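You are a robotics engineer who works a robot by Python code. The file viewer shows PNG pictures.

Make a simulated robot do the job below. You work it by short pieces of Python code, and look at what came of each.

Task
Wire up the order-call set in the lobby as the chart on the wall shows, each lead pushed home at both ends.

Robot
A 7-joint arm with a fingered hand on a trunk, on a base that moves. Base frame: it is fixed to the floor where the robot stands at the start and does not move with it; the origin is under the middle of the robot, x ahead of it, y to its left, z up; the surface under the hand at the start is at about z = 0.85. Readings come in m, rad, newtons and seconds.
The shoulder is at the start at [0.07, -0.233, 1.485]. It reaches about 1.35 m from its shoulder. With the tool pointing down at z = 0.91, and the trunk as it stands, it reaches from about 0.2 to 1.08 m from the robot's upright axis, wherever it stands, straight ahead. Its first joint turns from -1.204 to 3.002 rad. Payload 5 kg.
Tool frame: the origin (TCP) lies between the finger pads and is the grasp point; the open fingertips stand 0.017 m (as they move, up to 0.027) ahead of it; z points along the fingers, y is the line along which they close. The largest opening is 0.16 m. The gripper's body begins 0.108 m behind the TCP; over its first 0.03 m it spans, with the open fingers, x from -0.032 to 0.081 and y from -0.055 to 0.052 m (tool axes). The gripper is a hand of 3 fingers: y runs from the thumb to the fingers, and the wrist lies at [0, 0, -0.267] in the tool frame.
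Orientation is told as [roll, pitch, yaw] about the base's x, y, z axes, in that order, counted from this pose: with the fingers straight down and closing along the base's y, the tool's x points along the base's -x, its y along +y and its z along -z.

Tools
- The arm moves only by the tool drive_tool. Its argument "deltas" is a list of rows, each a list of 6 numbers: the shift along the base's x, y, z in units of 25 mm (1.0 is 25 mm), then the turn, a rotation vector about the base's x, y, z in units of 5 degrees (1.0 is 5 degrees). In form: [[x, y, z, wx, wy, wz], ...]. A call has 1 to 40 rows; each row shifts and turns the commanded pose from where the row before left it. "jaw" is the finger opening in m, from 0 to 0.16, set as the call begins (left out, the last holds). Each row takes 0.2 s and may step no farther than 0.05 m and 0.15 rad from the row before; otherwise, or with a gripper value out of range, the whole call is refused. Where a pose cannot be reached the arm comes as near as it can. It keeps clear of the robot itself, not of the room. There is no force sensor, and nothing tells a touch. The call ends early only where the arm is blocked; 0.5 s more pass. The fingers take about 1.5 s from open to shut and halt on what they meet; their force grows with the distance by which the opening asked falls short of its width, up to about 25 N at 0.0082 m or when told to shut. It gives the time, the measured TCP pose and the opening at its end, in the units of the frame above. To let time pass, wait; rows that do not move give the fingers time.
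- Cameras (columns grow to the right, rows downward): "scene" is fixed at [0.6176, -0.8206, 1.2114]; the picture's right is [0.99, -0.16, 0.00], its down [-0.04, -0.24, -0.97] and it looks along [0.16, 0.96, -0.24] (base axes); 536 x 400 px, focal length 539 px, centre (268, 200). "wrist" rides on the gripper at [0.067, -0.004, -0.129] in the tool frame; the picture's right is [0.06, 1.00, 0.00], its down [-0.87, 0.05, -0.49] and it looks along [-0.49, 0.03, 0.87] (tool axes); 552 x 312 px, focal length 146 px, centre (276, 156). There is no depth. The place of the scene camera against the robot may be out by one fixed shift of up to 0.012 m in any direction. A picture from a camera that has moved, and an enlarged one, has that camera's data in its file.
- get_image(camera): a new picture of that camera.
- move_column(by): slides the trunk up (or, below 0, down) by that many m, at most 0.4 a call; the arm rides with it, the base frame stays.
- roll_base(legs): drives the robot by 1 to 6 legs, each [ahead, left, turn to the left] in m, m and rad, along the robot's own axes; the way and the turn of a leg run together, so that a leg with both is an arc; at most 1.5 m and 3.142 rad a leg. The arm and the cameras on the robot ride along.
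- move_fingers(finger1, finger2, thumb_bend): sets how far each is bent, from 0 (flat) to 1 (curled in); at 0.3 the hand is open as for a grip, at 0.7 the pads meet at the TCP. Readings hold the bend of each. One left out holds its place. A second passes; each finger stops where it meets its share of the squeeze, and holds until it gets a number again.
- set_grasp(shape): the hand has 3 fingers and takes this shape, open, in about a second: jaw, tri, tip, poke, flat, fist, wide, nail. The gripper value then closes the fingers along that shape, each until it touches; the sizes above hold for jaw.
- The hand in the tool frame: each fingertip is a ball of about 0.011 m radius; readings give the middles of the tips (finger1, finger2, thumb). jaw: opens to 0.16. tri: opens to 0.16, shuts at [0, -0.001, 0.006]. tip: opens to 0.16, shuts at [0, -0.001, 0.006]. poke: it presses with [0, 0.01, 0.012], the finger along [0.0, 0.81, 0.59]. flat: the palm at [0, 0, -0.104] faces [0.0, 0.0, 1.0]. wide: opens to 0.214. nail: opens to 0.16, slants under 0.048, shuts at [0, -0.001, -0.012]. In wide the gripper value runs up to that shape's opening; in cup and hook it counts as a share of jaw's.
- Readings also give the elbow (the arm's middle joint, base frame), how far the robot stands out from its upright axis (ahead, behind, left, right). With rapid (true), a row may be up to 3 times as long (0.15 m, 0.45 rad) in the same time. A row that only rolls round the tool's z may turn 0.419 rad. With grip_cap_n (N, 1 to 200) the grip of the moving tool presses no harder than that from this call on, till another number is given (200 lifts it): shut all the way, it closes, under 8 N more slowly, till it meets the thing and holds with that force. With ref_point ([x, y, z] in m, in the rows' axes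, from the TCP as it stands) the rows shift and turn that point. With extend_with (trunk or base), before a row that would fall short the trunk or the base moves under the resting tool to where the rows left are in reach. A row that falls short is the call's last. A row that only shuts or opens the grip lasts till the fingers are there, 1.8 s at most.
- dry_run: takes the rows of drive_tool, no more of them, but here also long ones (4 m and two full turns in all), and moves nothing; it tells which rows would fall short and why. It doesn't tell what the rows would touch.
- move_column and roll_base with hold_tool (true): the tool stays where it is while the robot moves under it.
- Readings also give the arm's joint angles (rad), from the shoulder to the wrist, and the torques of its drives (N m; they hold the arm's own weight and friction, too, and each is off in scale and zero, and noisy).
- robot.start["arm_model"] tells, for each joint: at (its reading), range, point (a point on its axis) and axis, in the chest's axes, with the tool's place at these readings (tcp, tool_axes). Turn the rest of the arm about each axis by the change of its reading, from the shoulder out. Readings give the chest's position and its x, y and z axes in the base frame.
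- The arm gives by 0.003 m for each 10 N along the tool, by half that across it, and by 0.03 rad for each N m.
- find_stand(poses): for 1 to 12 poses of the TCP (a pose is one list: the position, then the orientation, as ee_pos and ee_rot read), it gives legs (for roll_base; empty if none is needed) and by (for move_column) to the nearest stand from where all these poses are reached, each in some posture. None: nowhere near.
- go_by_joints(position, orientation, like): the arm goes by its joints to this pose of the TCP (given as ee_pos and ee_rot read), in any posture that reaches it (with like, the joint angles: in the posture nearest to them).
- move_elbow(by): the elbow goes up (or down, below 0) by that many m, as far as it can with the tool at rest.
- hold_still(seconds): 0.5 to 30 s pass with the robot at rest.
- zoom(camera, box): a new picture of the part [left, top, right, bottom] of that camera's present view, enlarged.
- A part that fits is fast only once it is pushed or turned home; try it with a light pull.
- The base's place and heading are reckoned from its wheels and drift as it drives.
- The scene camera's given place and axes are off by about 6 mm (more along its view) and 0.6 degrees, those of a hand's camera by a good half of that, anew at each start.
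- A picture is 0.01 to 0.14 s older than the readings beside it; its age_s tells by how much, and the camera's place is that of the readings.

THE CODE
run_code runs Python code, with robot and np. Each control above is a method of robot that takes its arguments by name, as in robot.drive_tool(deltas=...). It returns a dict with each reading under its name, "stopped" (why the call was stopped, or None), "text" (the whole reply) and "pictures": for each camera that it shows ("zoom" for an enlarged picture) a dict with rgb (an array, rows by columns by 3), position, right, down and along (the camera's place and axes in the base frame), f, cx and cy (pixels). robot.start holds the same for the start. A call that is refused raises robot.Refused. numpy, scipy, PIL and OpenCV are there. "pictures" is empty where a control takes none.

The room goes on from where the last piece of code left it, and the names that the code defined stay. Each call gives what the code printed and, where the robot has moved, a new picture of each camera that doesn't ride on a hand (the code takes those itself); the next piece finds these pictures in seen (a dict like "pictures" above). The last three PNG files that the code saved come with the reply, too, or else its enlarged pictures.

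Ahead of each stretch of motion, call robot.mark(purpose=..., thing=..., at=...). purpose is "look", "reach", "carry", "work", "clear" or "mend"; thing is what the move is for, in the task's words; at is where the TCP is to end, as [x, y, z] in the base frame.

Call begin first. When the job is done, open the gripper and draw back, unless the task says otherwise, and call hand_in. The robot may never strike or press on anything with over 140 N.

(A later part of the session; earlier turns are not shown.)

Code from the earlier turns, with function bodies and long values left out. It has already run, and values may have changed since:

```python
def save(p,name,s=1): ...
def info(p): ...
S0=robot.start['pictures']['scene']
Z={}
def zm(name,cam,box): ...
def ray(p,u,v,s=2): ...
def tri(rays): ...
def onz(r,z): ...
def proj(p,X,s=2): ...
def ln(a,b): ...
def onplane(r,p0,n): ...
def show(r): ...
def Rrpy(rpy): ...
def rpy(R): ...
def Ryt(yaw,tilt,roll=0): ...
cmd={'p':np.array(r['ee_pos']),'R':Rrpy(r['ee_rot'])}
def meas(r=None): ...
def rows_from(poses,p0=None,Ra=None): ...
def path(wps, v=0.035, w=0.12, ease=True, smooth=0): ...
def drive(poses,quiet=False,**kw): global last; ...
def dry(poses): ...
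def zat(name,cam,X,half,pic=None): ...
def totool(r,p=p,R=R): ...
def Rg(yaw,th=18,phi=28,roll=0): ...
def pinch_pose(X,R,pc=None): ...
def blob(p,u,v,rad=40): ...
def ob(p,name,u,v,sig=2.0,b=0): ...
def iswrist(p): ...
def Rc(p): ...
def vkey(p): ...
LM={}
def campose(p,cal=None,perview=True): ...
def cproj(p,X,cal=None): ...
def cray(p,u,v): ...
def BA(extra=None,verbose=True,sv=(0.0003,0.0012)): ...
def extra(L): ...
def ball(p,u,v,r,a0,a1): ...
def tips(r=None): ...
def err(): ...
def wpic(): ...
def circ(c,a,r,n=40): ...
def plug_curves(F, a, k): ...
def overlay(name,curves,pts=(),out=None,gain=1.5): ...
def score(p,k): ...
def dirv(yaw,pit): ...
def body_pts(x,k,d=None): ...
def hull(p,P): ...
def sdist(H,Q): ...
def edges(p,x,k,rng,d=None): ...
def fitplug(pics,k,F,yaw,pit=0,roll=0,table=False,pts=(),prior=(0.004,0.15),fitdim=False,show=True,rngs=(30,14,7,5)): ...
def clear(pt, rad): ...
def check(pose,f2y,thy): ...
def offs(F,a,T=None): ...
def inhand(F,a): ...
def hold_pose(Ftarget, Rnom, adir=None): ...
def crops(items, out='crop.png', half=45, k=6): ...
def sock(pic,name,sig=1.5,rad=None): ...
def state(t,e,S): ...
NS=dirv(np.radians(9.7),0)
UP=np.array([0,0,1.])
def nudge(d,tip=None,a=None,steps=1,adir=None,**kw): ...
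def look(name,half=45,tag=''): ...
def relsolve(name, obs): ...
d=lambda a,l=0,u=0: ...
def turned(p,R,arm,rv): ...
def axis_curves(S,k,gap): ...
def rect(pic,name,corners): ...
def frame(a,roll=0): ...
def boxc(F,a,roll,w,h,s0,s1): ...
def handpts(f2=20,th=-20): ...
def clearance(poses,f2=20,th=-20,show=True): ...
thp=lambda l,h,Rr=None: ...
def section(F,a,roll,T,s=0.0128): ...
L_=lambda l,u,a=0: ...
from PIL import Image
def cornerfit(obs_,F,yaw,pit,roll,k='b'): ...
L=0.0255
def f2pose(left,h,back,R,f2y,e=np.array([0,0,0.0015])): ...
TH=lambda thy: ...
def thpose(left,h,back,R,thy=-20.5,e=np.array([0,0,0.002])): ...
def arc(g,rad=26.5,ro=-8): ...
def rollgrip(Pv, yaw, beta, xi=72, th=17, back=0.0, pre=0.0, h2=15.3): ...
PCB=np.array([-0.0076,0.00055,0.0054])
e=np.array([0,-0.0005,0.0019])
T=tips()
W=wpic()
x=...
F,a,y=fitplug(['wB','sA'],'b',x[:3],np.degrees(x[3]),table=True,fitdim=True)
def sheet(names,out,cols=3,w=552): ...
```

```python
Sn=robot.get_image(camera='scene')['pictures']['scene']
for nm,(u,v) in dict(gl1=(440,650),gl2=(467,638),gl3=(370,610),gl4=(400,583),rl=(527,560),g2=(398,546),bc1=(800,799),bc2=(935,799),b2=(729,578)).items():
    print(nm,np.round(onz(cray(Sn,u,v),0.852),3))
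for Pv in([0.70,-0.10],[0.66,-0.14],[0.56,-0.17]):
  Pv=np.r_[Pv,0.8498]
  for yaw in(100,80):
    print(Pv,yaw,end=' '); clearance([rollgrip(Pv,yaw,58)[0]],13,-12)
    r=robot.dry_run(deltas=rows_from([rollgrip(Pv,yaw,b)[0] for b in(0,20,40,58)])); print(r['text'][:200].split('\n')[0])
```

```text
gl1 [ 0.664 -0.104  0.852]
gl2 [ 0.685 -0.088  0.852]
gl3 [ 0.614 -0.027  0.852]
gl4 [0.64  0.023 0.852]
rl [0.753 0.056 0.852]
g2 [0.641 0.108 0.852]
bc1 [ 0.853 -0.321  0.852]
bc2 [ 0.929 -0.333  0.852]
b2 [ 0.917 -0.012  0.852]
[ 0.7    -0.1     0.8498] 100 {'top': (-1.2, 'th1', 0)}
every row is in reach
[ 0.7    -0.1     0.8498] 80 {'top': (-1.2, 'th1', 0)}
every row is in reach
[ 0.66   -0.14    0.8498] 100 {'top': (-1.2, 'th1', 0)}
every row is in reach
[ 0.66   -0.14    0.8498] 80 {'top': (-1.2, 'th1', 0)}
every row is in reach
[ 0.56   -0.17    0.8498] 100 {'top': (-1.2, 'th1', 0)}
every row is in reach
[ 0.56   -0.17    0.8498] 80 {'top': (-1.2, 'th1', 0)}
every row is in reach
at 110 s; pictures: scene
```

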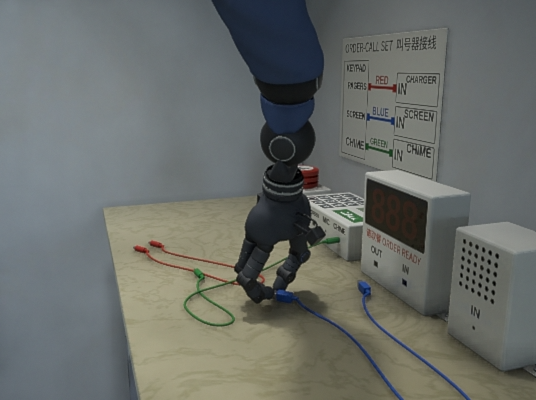

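```python
a=dirv(np.radians(147),0); n0,_=frame(a); F=np.array([0.7650,-0.0283,0.857])-n0*0.0007; C=F-a*0.0135; C[2]=0.8498
R=Rg(140,17,25.5,1); q=pinch_pose(C+UP*0.0168-e,R,PCB)
up=(cmd['p']+UP*0.018+np.array([0.002,0.001,0]),Rg(103,17,25.5,0))
mid=pinch_pose(C+UP*0.036-e,Rg(135,17,25.5,1),PCB)
clearance([up,mid,q],20.8,-20.5)
robot.mark(purpose='mend',thing='blue lead plug: grip anew',at=q[0].tolist())
drive(path([up,mid],v=0.012,w=0.11,smooth=0.6),quiet=True)
last=robot.move_fingers(finger2=0.655,thumb_bend=0.66); print(last['fingertips'])
W=wpic(); T=tips()
zat('wA','wrist',C+UP*0.008,40,W); zat('sA','scene',C+UP*0.012,36,S0)
F,a,y=fitplug(['wA','sA'],'b',F,147,table=True); section(F,a,y[5],T)
```

```text
{'top': (3.3, 'th1', 2)}
err mm [-0.  -0.7  2.6] deg [-0.06  0.09 -0.18]
[[0.0148, 0.0235, -0.0122], [-0.0156, 0.0198, 0.0062], [0.0006, -0.0196, 0.0052]]
F [ 0.7644 -0.0265  0.8571] yaw/pit/roll [146.68  -0.46   1.64] dims [25.5 12.7 14.7] n [168, 123] rms px [1.79, 1.12]
corners (left of centre, height) [[6.6, 0.2], [6.1, 14.9], [-6.6, 14.6], [-6.1, -0.1]] thumb [-21.2, 36.9] f2 [20.8, 36.1] behind front [11.7 18.6]
at 113 s; pictures: scene, sA.png, wA_o.png, sA_o.png
```

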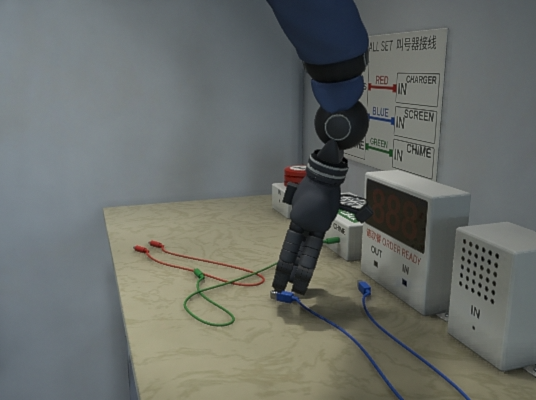

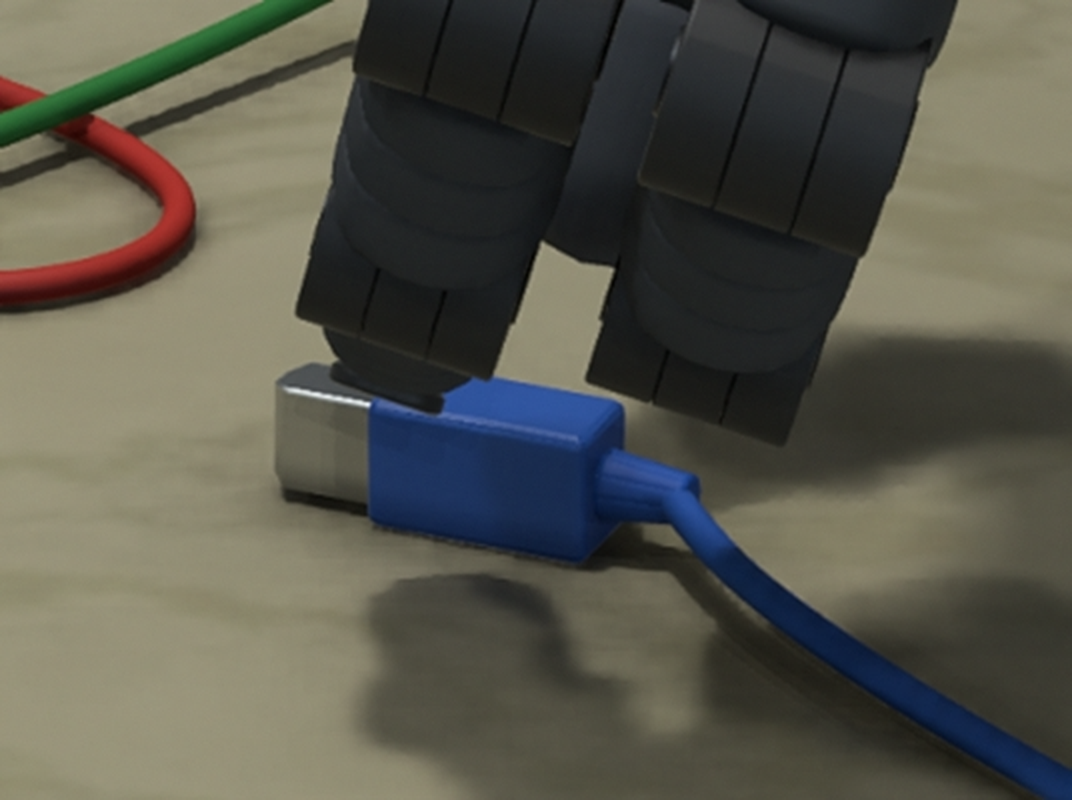

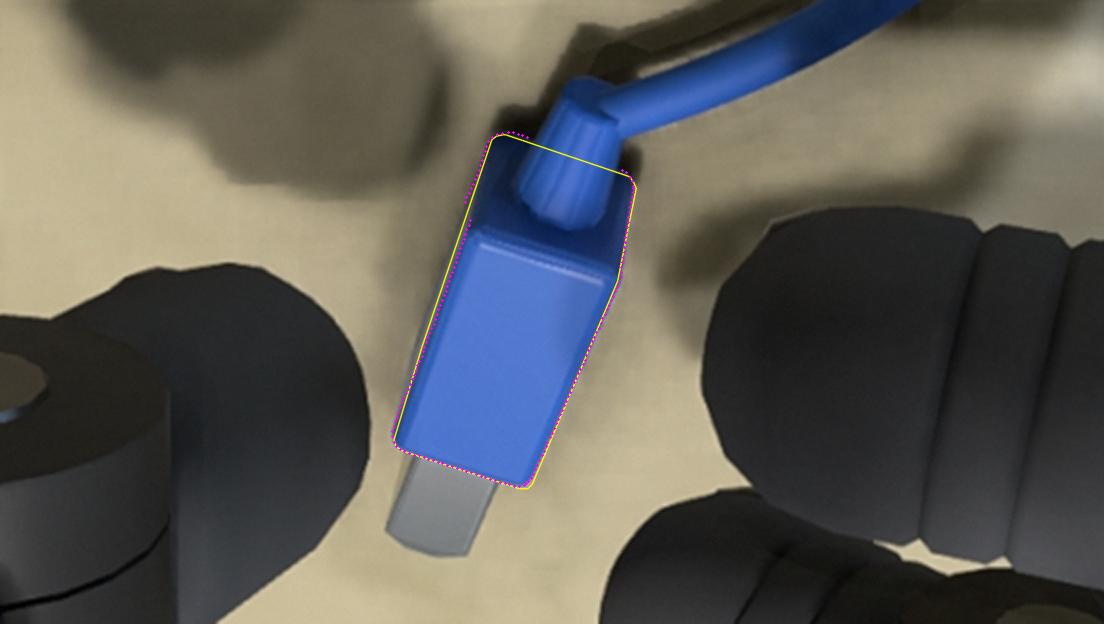

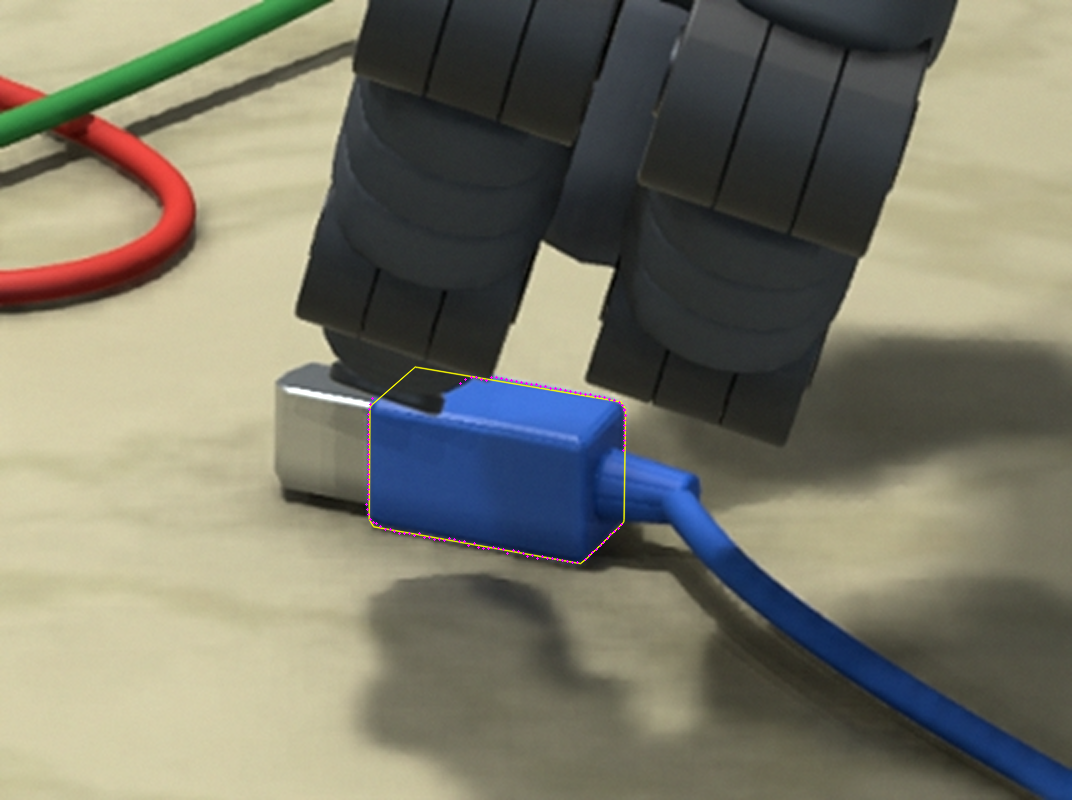

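```python
a=dirv(y[3],0); n0,_=frame(a); C=F-a*0.0135; C[2]=0.8498
R=Rg(144,17,25.5,1); q=pinch_pose(C+UP*0.0166-e,R,PCB)
robot.mark(purpose='reach',thing='blue lead plug',at=q[0].tolist())
drive(path([q],v=0.008,w=0.08),quiet=True)
last=robot.move_fingers(finger2=0.70,thumb_bend=0.705); print(last['fingertips'],last['bend'])
T=tips(); section(F,a,0,T)
C1=np.array([0.745,-0.03,0.8498])
robot.mark(purpose='carry',thing='blue lead plug',at=(C1+UP*0.02).tolist())
drive(path([(cmd['p']+UP*0.006,cmd['R'])],v=0.003),quiet=True)
W=wpic(); T=tips()
zat('wA','wrist',C+UP*0.014,36,W); zat('sA','scene',C+UP*0.012,36,S0)
```

```text
err mm [0.8 0.7 1.9] deg [ 0.24 -0.03  0.13]
[[0.0148, 0.0235, -0.0122], [-0.0148, 0.0129, 0.0073], [0.0006, -0.0125, 0.005]] [0.69, 0.68, 0.7]
corners (left of centre, height) [[6.4, -0.1], [6.4, 14.6], [-6.4, 14.6], [-6.4, -0.1]] thumb [-16.7, 16.6] f2 [12.6, 15.7] behind front [10.8 15.6]
err mm [-0.3  0.6  2.9] deg [ 0.24 -0.03  0.01]
at 116 s; pictures: scene, wA.png, sA.png
```

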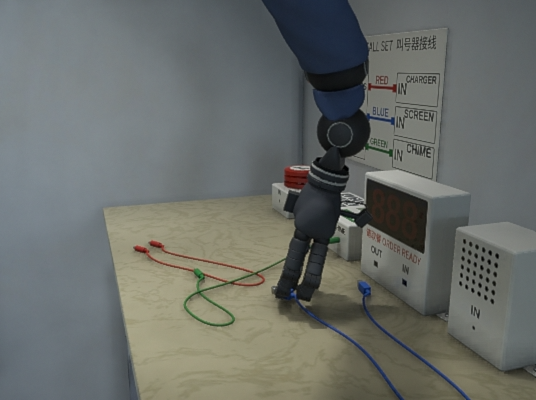

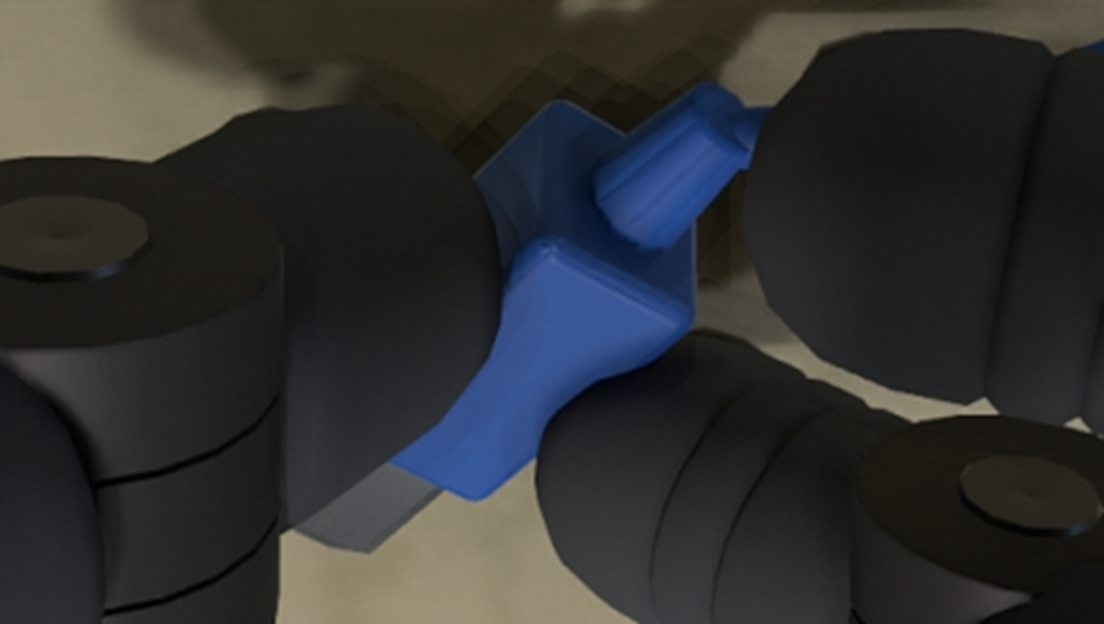

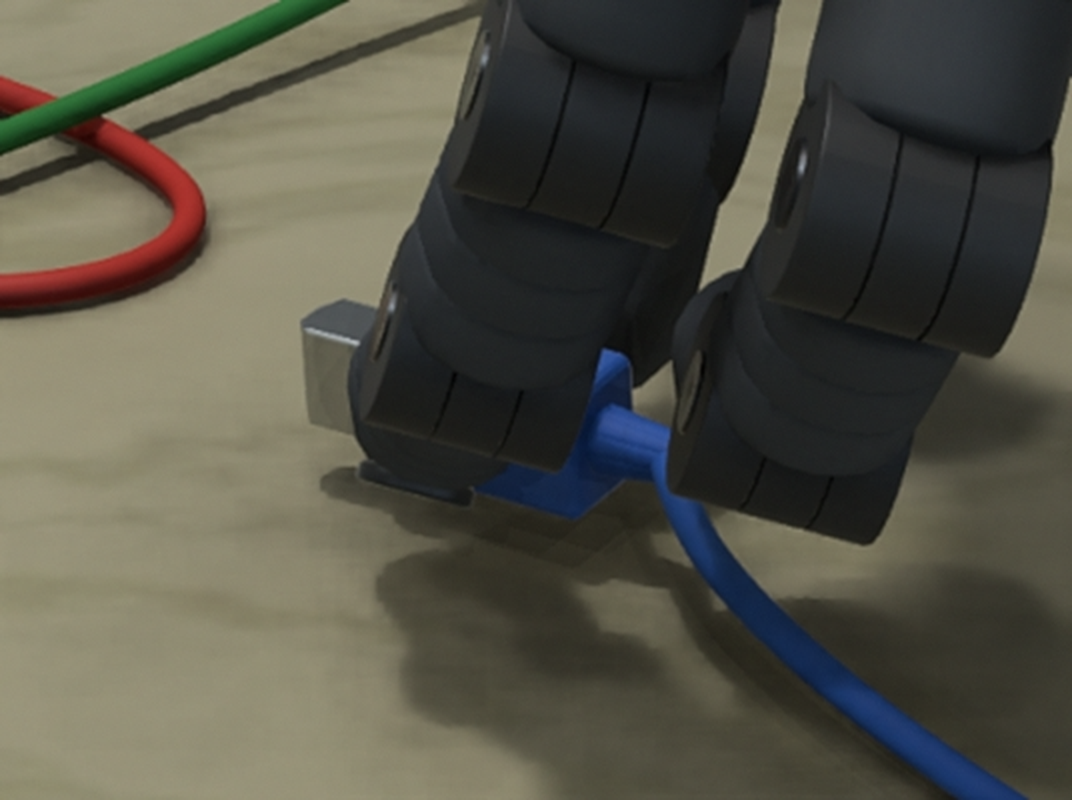

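```python
x=cornerfit([('wA',L,-1,1,548,240),('wA',L,1,1,692,318),('wA',L,-1,-1,556,102),('wA',0,1,1,480,498),('wA',L+0.01,0,0,728,122),('sA',L,1,-1,575,517),('sA',L,-1,1,627,352)],F+UP*0.006,138,0,0)
a=dirv(x[3],x[4]); section(x[:3],a,x[5],T)
for n in('wA','sA'): overlay(n,boxc(x[:3],a,x[5],0.0127,0.0147,0,-L)+boxc(x[:3],a,x[5],0.008,0.012,0,0.013),[(T[1],0.0105),(T[2],0.0116)])
print(inhand(x[:3],a))
```

```text
[ 0.766  -0.0247  0.863 ] [135.6477  -1.2994  -6.6382] [ 0.  5.  3.  6.  2. -7. -3.  5. -7.  1.  7.  7.  5.  7.]
corners (left of centre, height) [[5.5, 5.4], [7.2, 20.0], [-5.5, 21.5], [-7.2, 6.9]] thumb [-14.8, 24.2] f2 [15.0, 22.0] behind front [13.5 12.1]
(array([-0.015 , -0.0043,  0.019 ]), array([-0.785 , -0.5359,  0.3109]))
at 116 s; pictures: wA_o.png, sA_o.png
```

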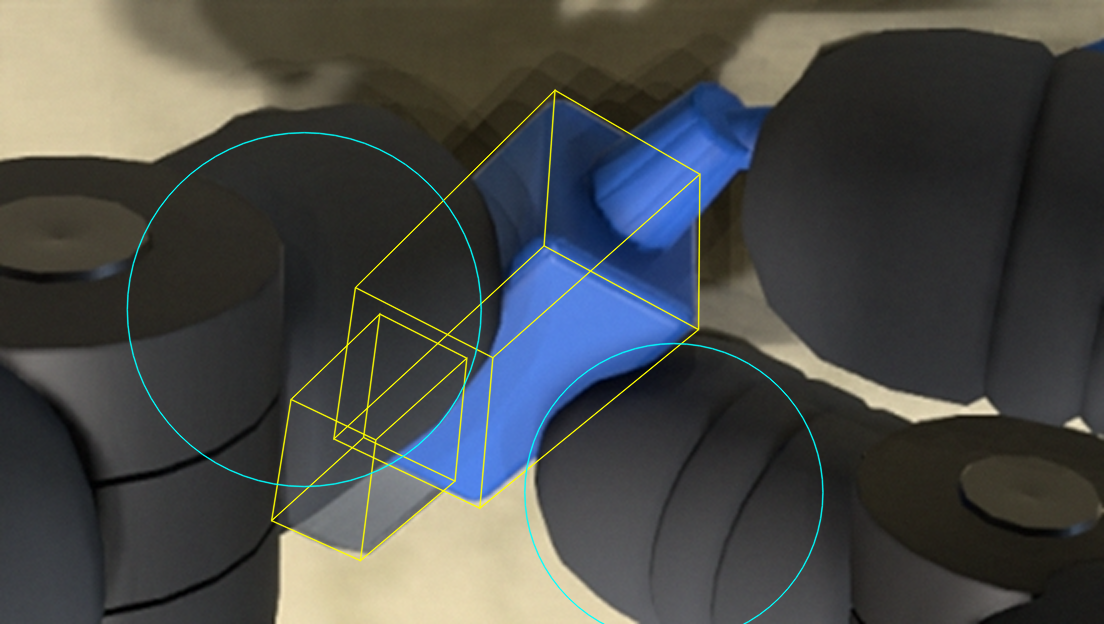

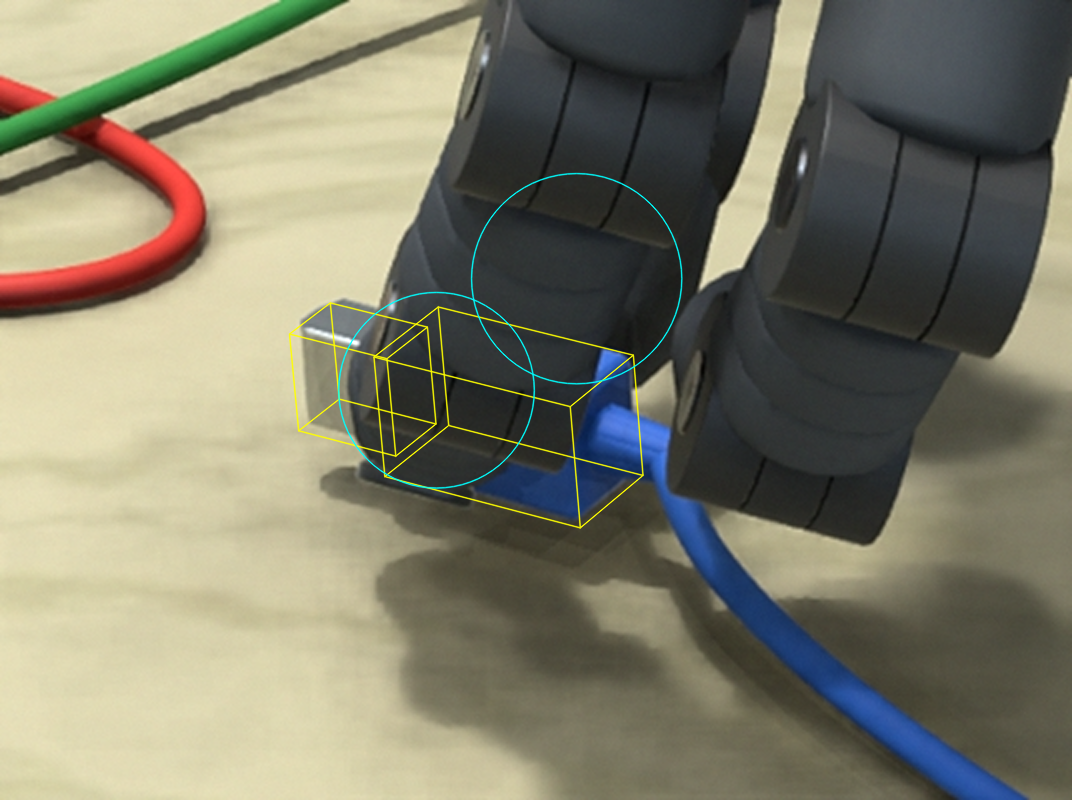

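```python
p,R=meas(); Cc=x[:3]-a*0.0128; hc=R.T@(Cc-p)
R=Rg(93.5,17,25.5,3)
qc=(C1+UP*(0.00735+0.0003)-R@hc-e,R); qb=(qc[0]+UP*0.006,Rg(100,17,25.5,3))
print(check((qc[0]+e,R),13,-12.5))
robot.mark(purpose='carry',thing='blue lead plug',at=qc[0].tolist())
drive(path([qb,qc],v=0.01,w=0.11),quiet=True)
robot.mark(purpose='work',thing='blue lead plug: turn it onto its flat side',at=qc[0].tolist())
last=robot.move_fingers(finger2=0.705,thumb_bend=0.635); print(last['fingertips'],last['bend'])
W=wpic(); T=tips()
zat('wA','wrist',C1+UP*0.008,36,W); zat('sA','scene',C1+UP*0.012,36,S0)
F,a,y=fitplug(['wA'],'b',C1+UP*0.0074+dirv(np.radians(85),0)*0.0128+np.array([0.003,0,0]),85,table=True); section(F,a,y[5],T)
```

```text
{'f1': 15.1, 'f1nA': 15.1, 'f1nB': 11.6, 'f2': 7.5, 'f2nA': 2.5, 'f2nB': 5.9, 'th': 5.6, 'thnA': 2.8, 'thnB': 6.3}
err mm [ 0.5 -0.2  2. ] deg [0.07 0.1  0.13]
[[0.0148, 0.0235, -0.0122], [-0.0147, 0.0099, 0.0051], [-0.0004, -0.0269, 0.0036]] [0.69, 0.7, 0.62]
F [ 0.7491 -0.0172  0.8573] yaw/pit/roll [85.  0.  0.] dims [25.5 12.7 14.7] n [0] rms px [None]
corners (left of centre, height) [[6.4, 0.2], [6.4, 14.9], [-6.4, 14.9], [-6.4, 0.2]] thumb [-25.7, 19.7] f2 [12.9, 19.5] behind front [11.8  3.5]
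at 121 s; pictures: scene, wA.png, sA.png, wA_o.png
```

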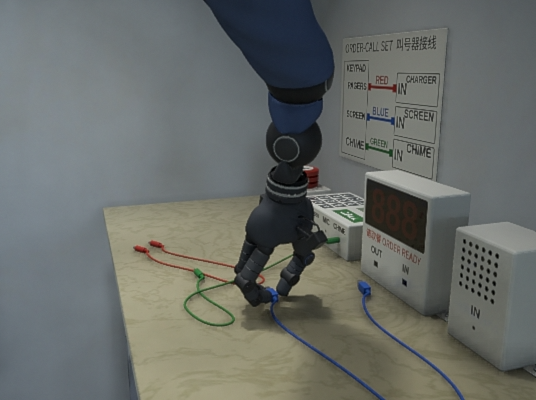

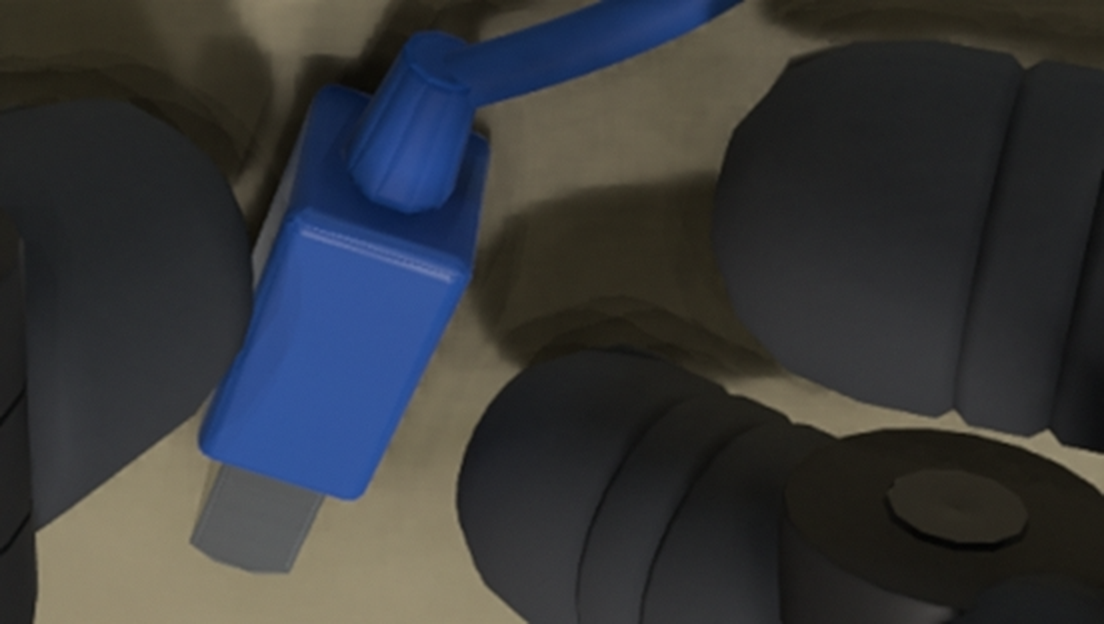

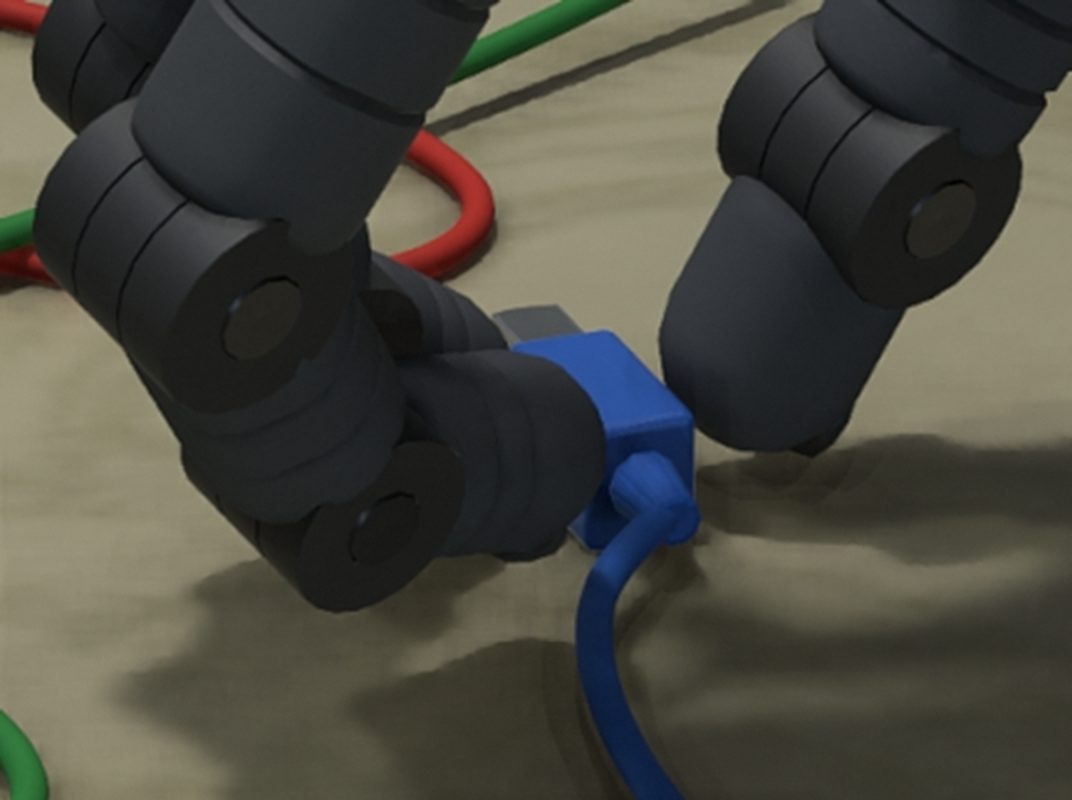

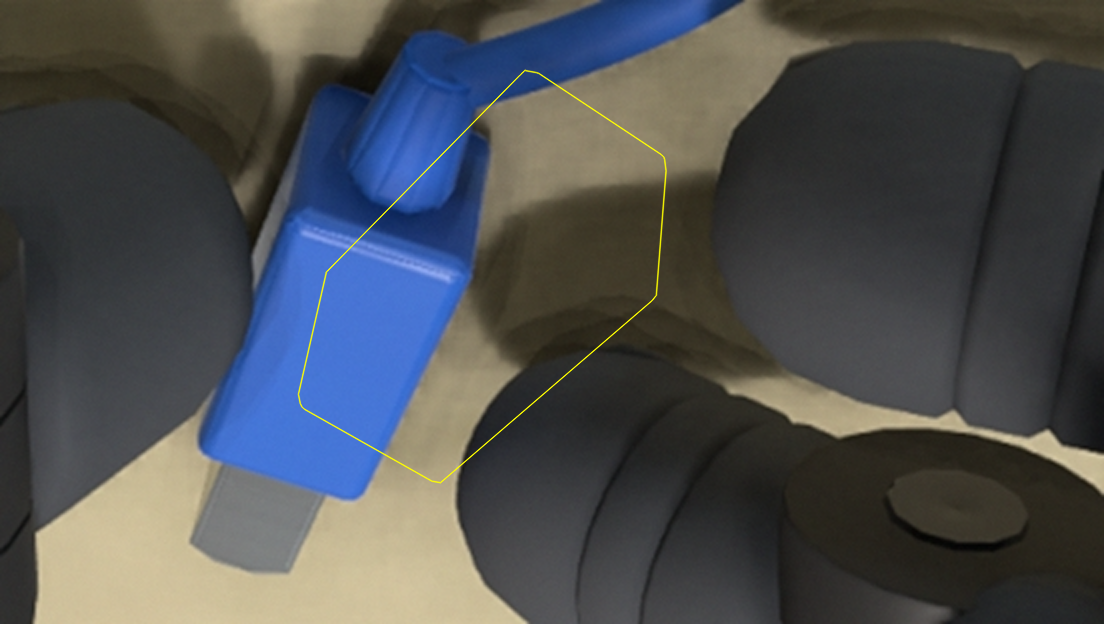

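```python
x=cornerfit([('wA',L,-1,1,298,212),('wA',L,1,1,470,272),('wA',L,-1,-1,323,86),('wA',L,1,-1,489,138),('wA',0,1,1,356,498),('wA',0,-1,1,199,448),('sA',L,1,-1,590,547),('sA',L,-1,1,692,418),('sA',0,-1,1,609,331)],F,105,0,0)
F,a,y=fitplug(['wA','sA'],'b',x[:3],np.degrees(x[3]),table=True); section(F,a,y[5],T)
```

```text
[ 0.7526 -0.0094  0.8562] [101.1551  -0.6579  -0.7154] [-3.  3. -0.  1.  3. -8.  1. -3. -2.  2. -2.  4. -2.  6. -2. -3. -2. -1.]
F [ 0.7525 -0.0098  0.857 ] yaw/pit/roll [101.68   0.19  -0.87] dims [25.5 12.7 14.7] n [156, 65] rms px [0.8, 1.8]
corners (left of centre, height) [[6.2, -0.3], [6.5, 14.4], [-6.2, 14.6], [-6.5, -0.1]] thumb [-18.8, 19.7] f2 [20.6, 19.5] behind front [14.2 17.4]
at 121 s; pictures: wA_o.png, sA_o.png
```

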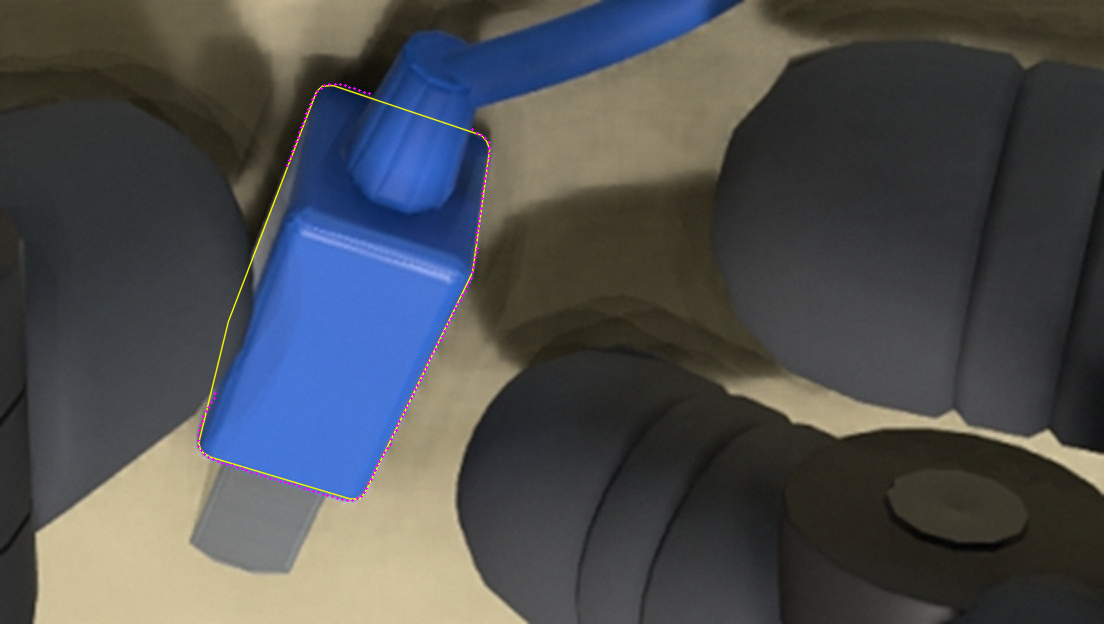

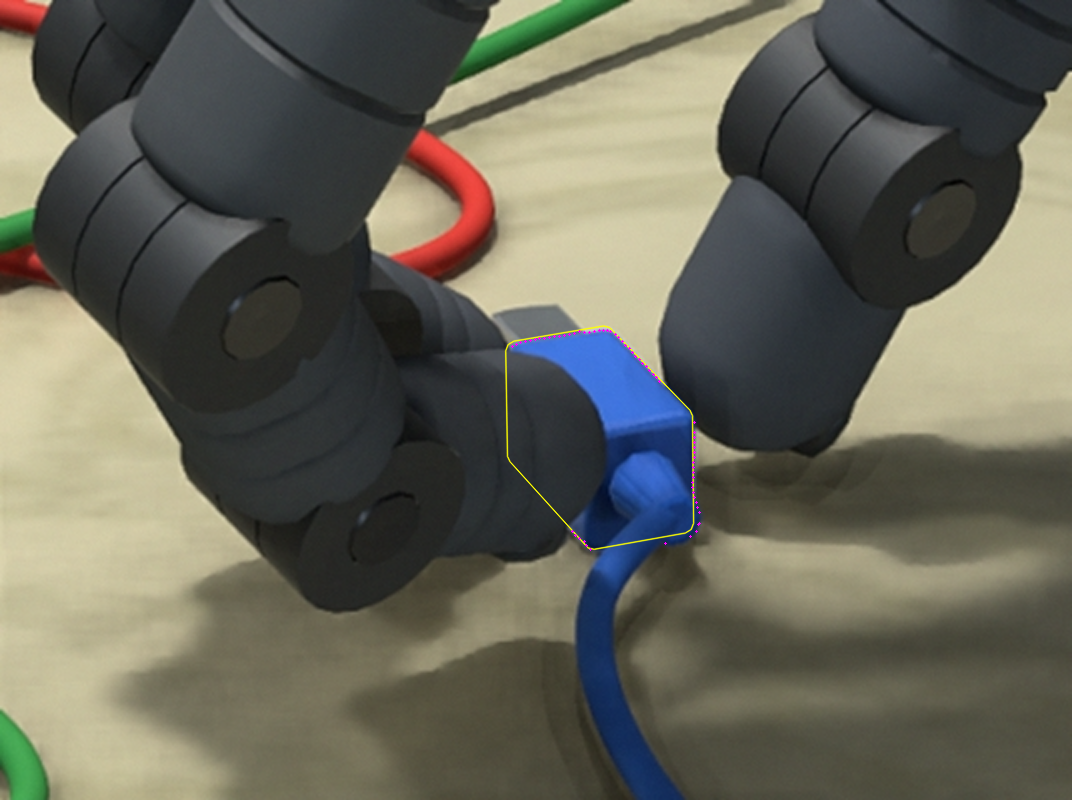

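```python
YW=np.degrees(y[3]); a=dirv(y[3],0); n0,_=frame(a); Pv=F-a*0.014-n0*0.00635; Pv[2]=0.8498
F2=lambda f2y:np.array([-14.7,f2y,5.7])/1000
def pair(xy,io,f2y=9.9,thy=-8.7,th=5,by='f2',phi=None,e_=None):
    phi=np.degrees(np.arctan2(14.7,f2y-thy)) if phi is None else phi
    R=Rg(YW,th,phi,-io); X=Pv-n0*xy[0]/1000+UP*xy[1]/1000
    return (X-R@(F2(f2y) if by=='f2' else np.array([0,thy,5.2])/1000)-(e if e_ is None else e_),R)
def rot2(xy,b): c,s=np.cos(np.radians(b)),np.sin(np.radians(b)); return (xy[0]*c+xy[1]*s,-xy[0]*s+xy[1]*c)
def xy(X): return np.round([-(X-Pv)@n0*1000,(X[2]-Pv[2])*1000,(X-Pv)@a*1000],1)
e=np.array([0.0003,-0.0003,0.002])
for b in(0,25,45,50):
    q=pair(rot2((-22.9,15.0),b),21-b); q_=(q[0]+e,q[1]); print(b,xy(q_[0]+q[1]@np.array([0,-8.7,5.2])/1000),xy(q_[0]+q[1]@np.array([15,23.5,-12])/1000),end=' '); clearance([q_],9.9,-8.7); print(check(q_,9.9,-8.7))
dry([pair(rot2((-22.9,15.0),b),21-b) for b in(0,15,30,45,50)])
```

```text
0 [-0.9 24.  -0. ] [-21.   31.7 -33.2] {'top': (4.0, 'f2a', 0)}
{'f1': 20.6, 'f1nA': 19.6, 'f1nB': 21.5, 'f2': 3.8, 'f2nA': 1.8, 'f2nB': -0.1, 'th': 12.7, 'thnA': 14.8, 'thnB': 12.9}
25 [ 9.3 22.1 -0. ] [ -5.7  37.6 -33.2] {'top': (10.1, 'th1', 0)}
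{'f1': 26.6, 'f1nA': 24.5, 'f1nB': 23.2, 'f2': 12.1, 'f2nA': 7.6, 'f2nB': 9.0, 'th': 10.9, 'thnA': 8.1, 'thnB': 9.5}
45 [16.3 17.6 -0. ] [  7.5  37.2 -33.2] {'top': (5.6, 'th1', 0)}
{'f1': 26.3, 'f1nA': 25.1, 'f1nB': 21.3, 'f2': 15.7, 'f2nA': 11.2, 'f2nB': 15.0, 'th': 6.4, 'thnA': 1.6, 'thnB': 5.4}
50 [17.7 16.1 -0. ] [ 10.8  36.4 -33.2] {'screen': (28.2, 'wrist', 0), 'top': (4.1, 'th1', 0)}
{'f1': 25.6, 'f1nA': 24.8, 'f1nB': 20.5, 'f2': 16.2, 'f2nA': 11.9, 'f2nB': 16.3, 'th': 4.8, 'thnA': -0.1, 'thnB': 4.3}
every row is in reach
fingertips at the last pose, as now bent (base frame): [[0.779, -0.052, 0.886], [0.758, -0.023, 0.877], [0.789, -0.006, 0.86]]
at 121 s; pictures: scene
```

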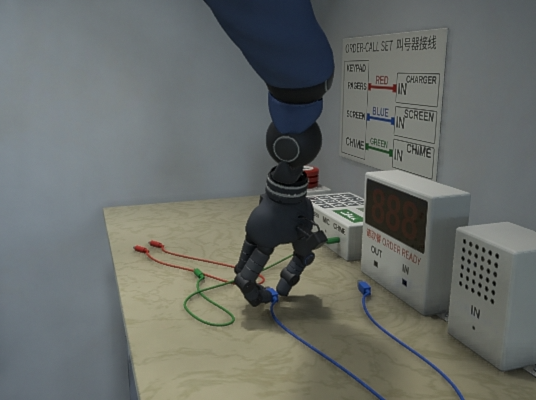

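```python
q=pair((-24.5,18.2),19.5)
robot.mark(purpose='work',thing='blue lead plug: turn it onto its flat side',at=pair(rot2((-22.9,15.0),48),19.5-48)[0].tolist())
drive(path([q],v=0.01,w=0.1),quiet=True)
last=robot.move_fingers(thumb_bend=0.718); print(last['fingertips'],last['bend'])
T=tips(); print(xy(T[1]),xy(T[2]))
drive(path([pair((-22.9,15.0),19.5)],v=0.002),quiet=True); T=tips(); print(xy(T[1]),xy(T[2]))
W=wpic(); zat('wB','wrist',Pv+UP*0.008,36,W)
drive(path([pair(rot2((-22.9,15.0),b),19.5-b) for b in(6,12,18,24,30)],v=0.01,w=0.07),quiet=True); T=tips(); print(xy(T[1]),xy(T[2]))
W=wpic(); zat('wA','wrist',Pv+UP*0.008,36,W); zat('sA','scene',Pv+UP*0.012,36,S0)
```

```text
err mm [-0.5 -2.7  1.5] deg [0.09 0.15 0.1 ]
[[0.0148, 0.0235, -0.0122], [-0.0147, 0.0107, 0.0059], [0.0006, -0.0096, 0.0035]] [0.69, 0.7, 0.71]
[-26.   17.3  -2.4] [-2.8 28.  -2. ]
err mm [0.1 1.2 2.6] deg [ 0.09  0.15 -0.01]
[-23.3  15.2   1.1] [ 0.2 26.7  1.7]
err mm [-0.6  0.2  4.5] deg [ 0.31  0.32 -0.18]
[-15.7  26.4  -0.6] [ 8.6 23.4 -0.4]
at 128 s; pictures: scene, wB.png, wA.png, sA.png
```

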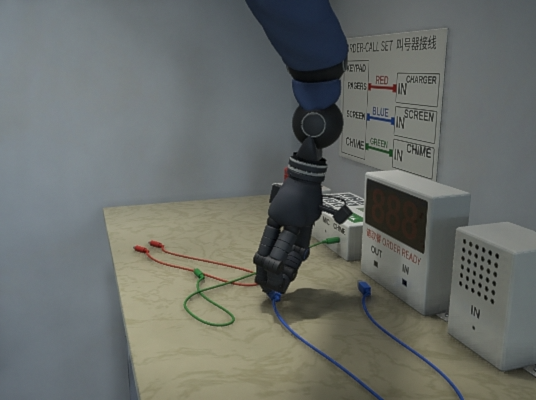

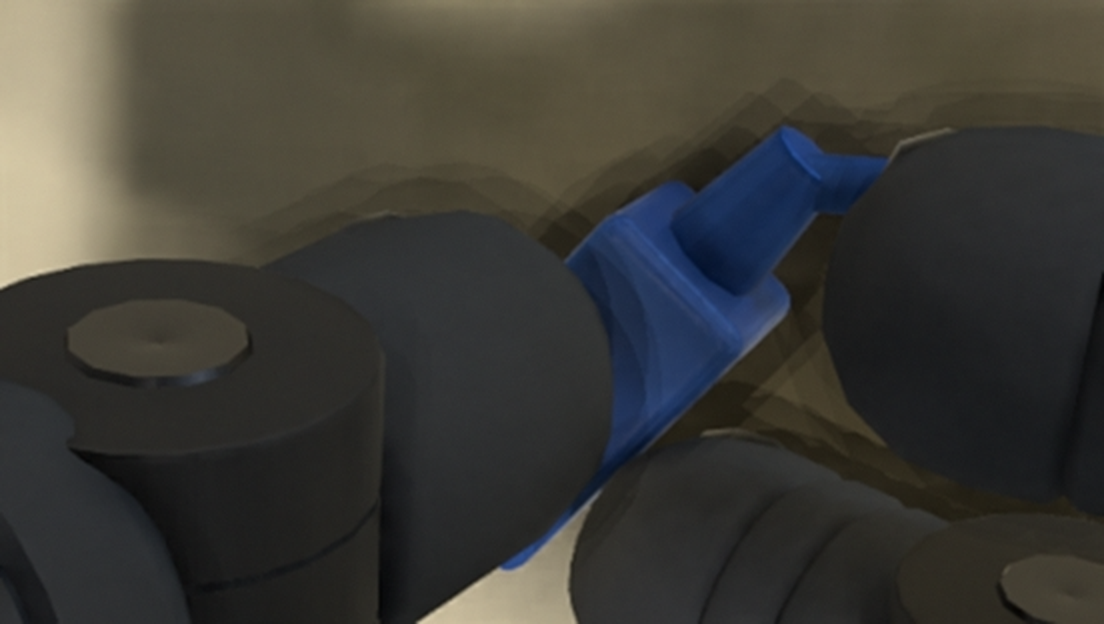

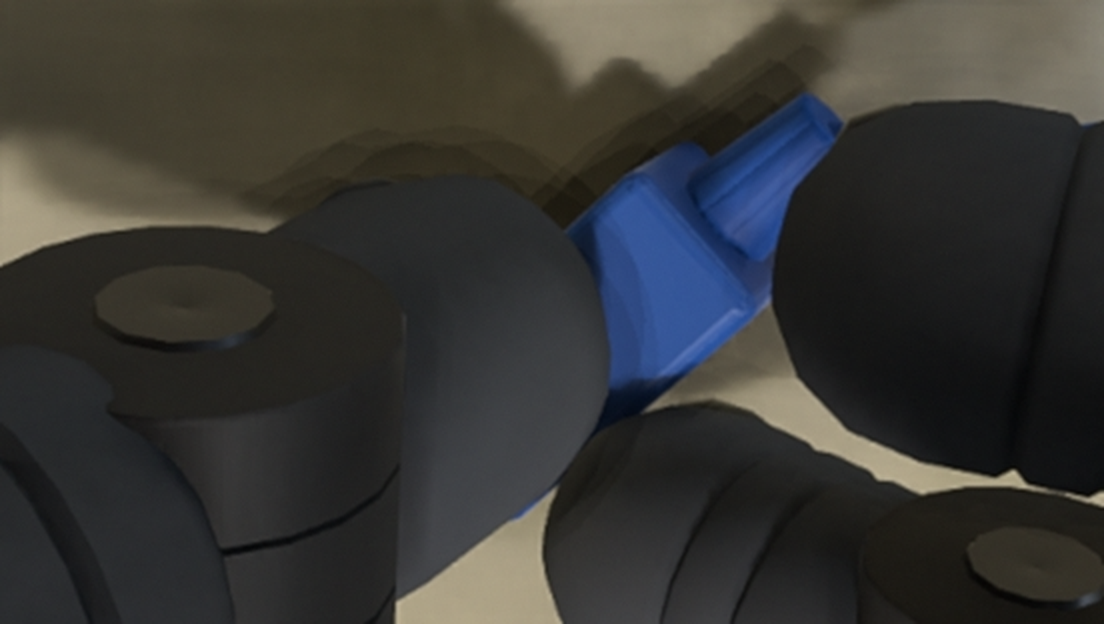

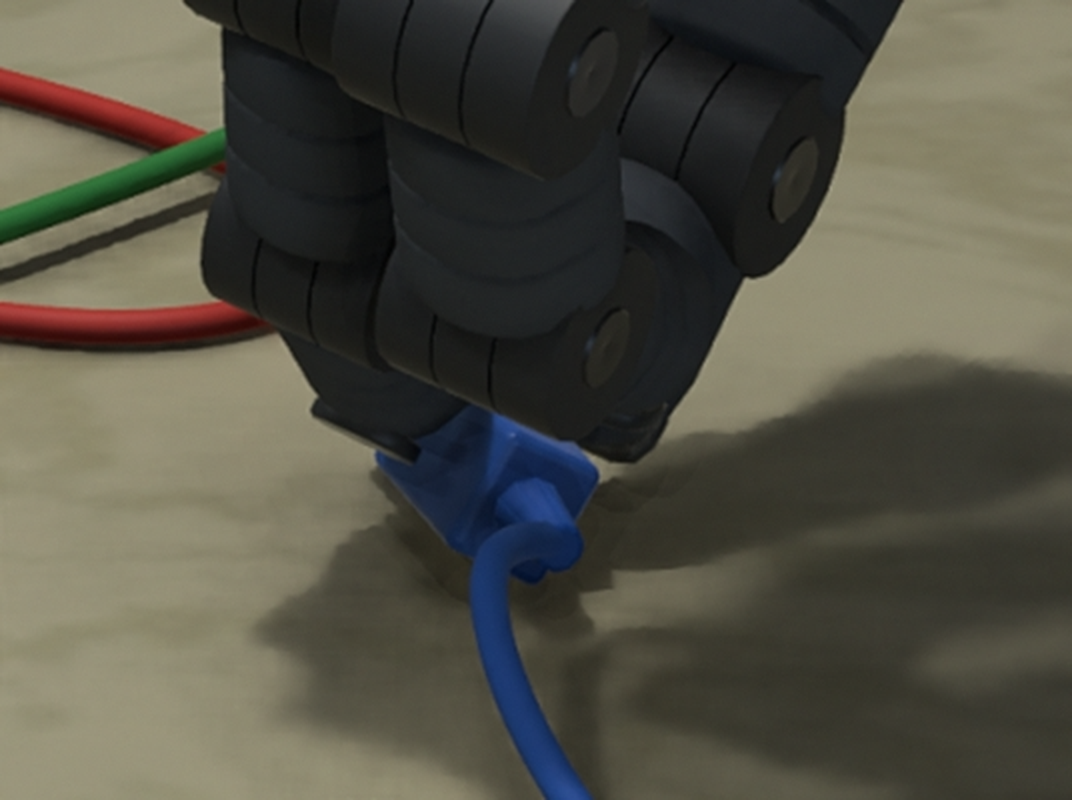

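```python
x=cornerfit([('wA',L,-1,1,630,180),('wA',L,1,1,752,308),('wA',L,-1,-1,697,145),('wA',L+0.01,0,0,826,117),('sA',L,1,-1,452,547),('sA',L,-1,1,598,474),('sA',L,1,1,510,432),('sA',L,-1,-1,535,583),('sA',0,1,-1,377,458)],F,101,0,30)
print('pivot',xy(x[:3]-dirv(x[3],x[4])*0.014-frame(dirv(x[3],x[4]),x[5])[0]*0.00635-frame(dirv(x[3],x[4]),x[5])[1]*0.00735))
drive(path([pair(rot2((-22.9,15.0),b),19.5-b) for b in(36,42,48,52)],v=0.01,w=0.07),quiet=True); T=tips(); print(xy(T[1]),xy(T[2]))
W=wpic(); zat('wA','wrist',Pv+UP*0.008,36,W); zat('sA','scene',Pv+UP*0.012,36,S0)
```

```text
[ 0.7546 -0.0132  0.8595] [101.1994  -0.3467  31.6314] [  3.  -7.   1.   2.  -6.  -9.   0.   8.  -4.  -3.   2.  -2.   2.  -1.   2.   2. -10.  -2.]
pivot [-3.5  0.2 -3.8]
err mm [ 2.8 -0.2  3.1] deg [0.17 0.11 0.09]
[ 0.7 29.2 -0.1] [21.  16.8  0.6]
at 130 s; pictures: scene, wA.png, sA.png
```

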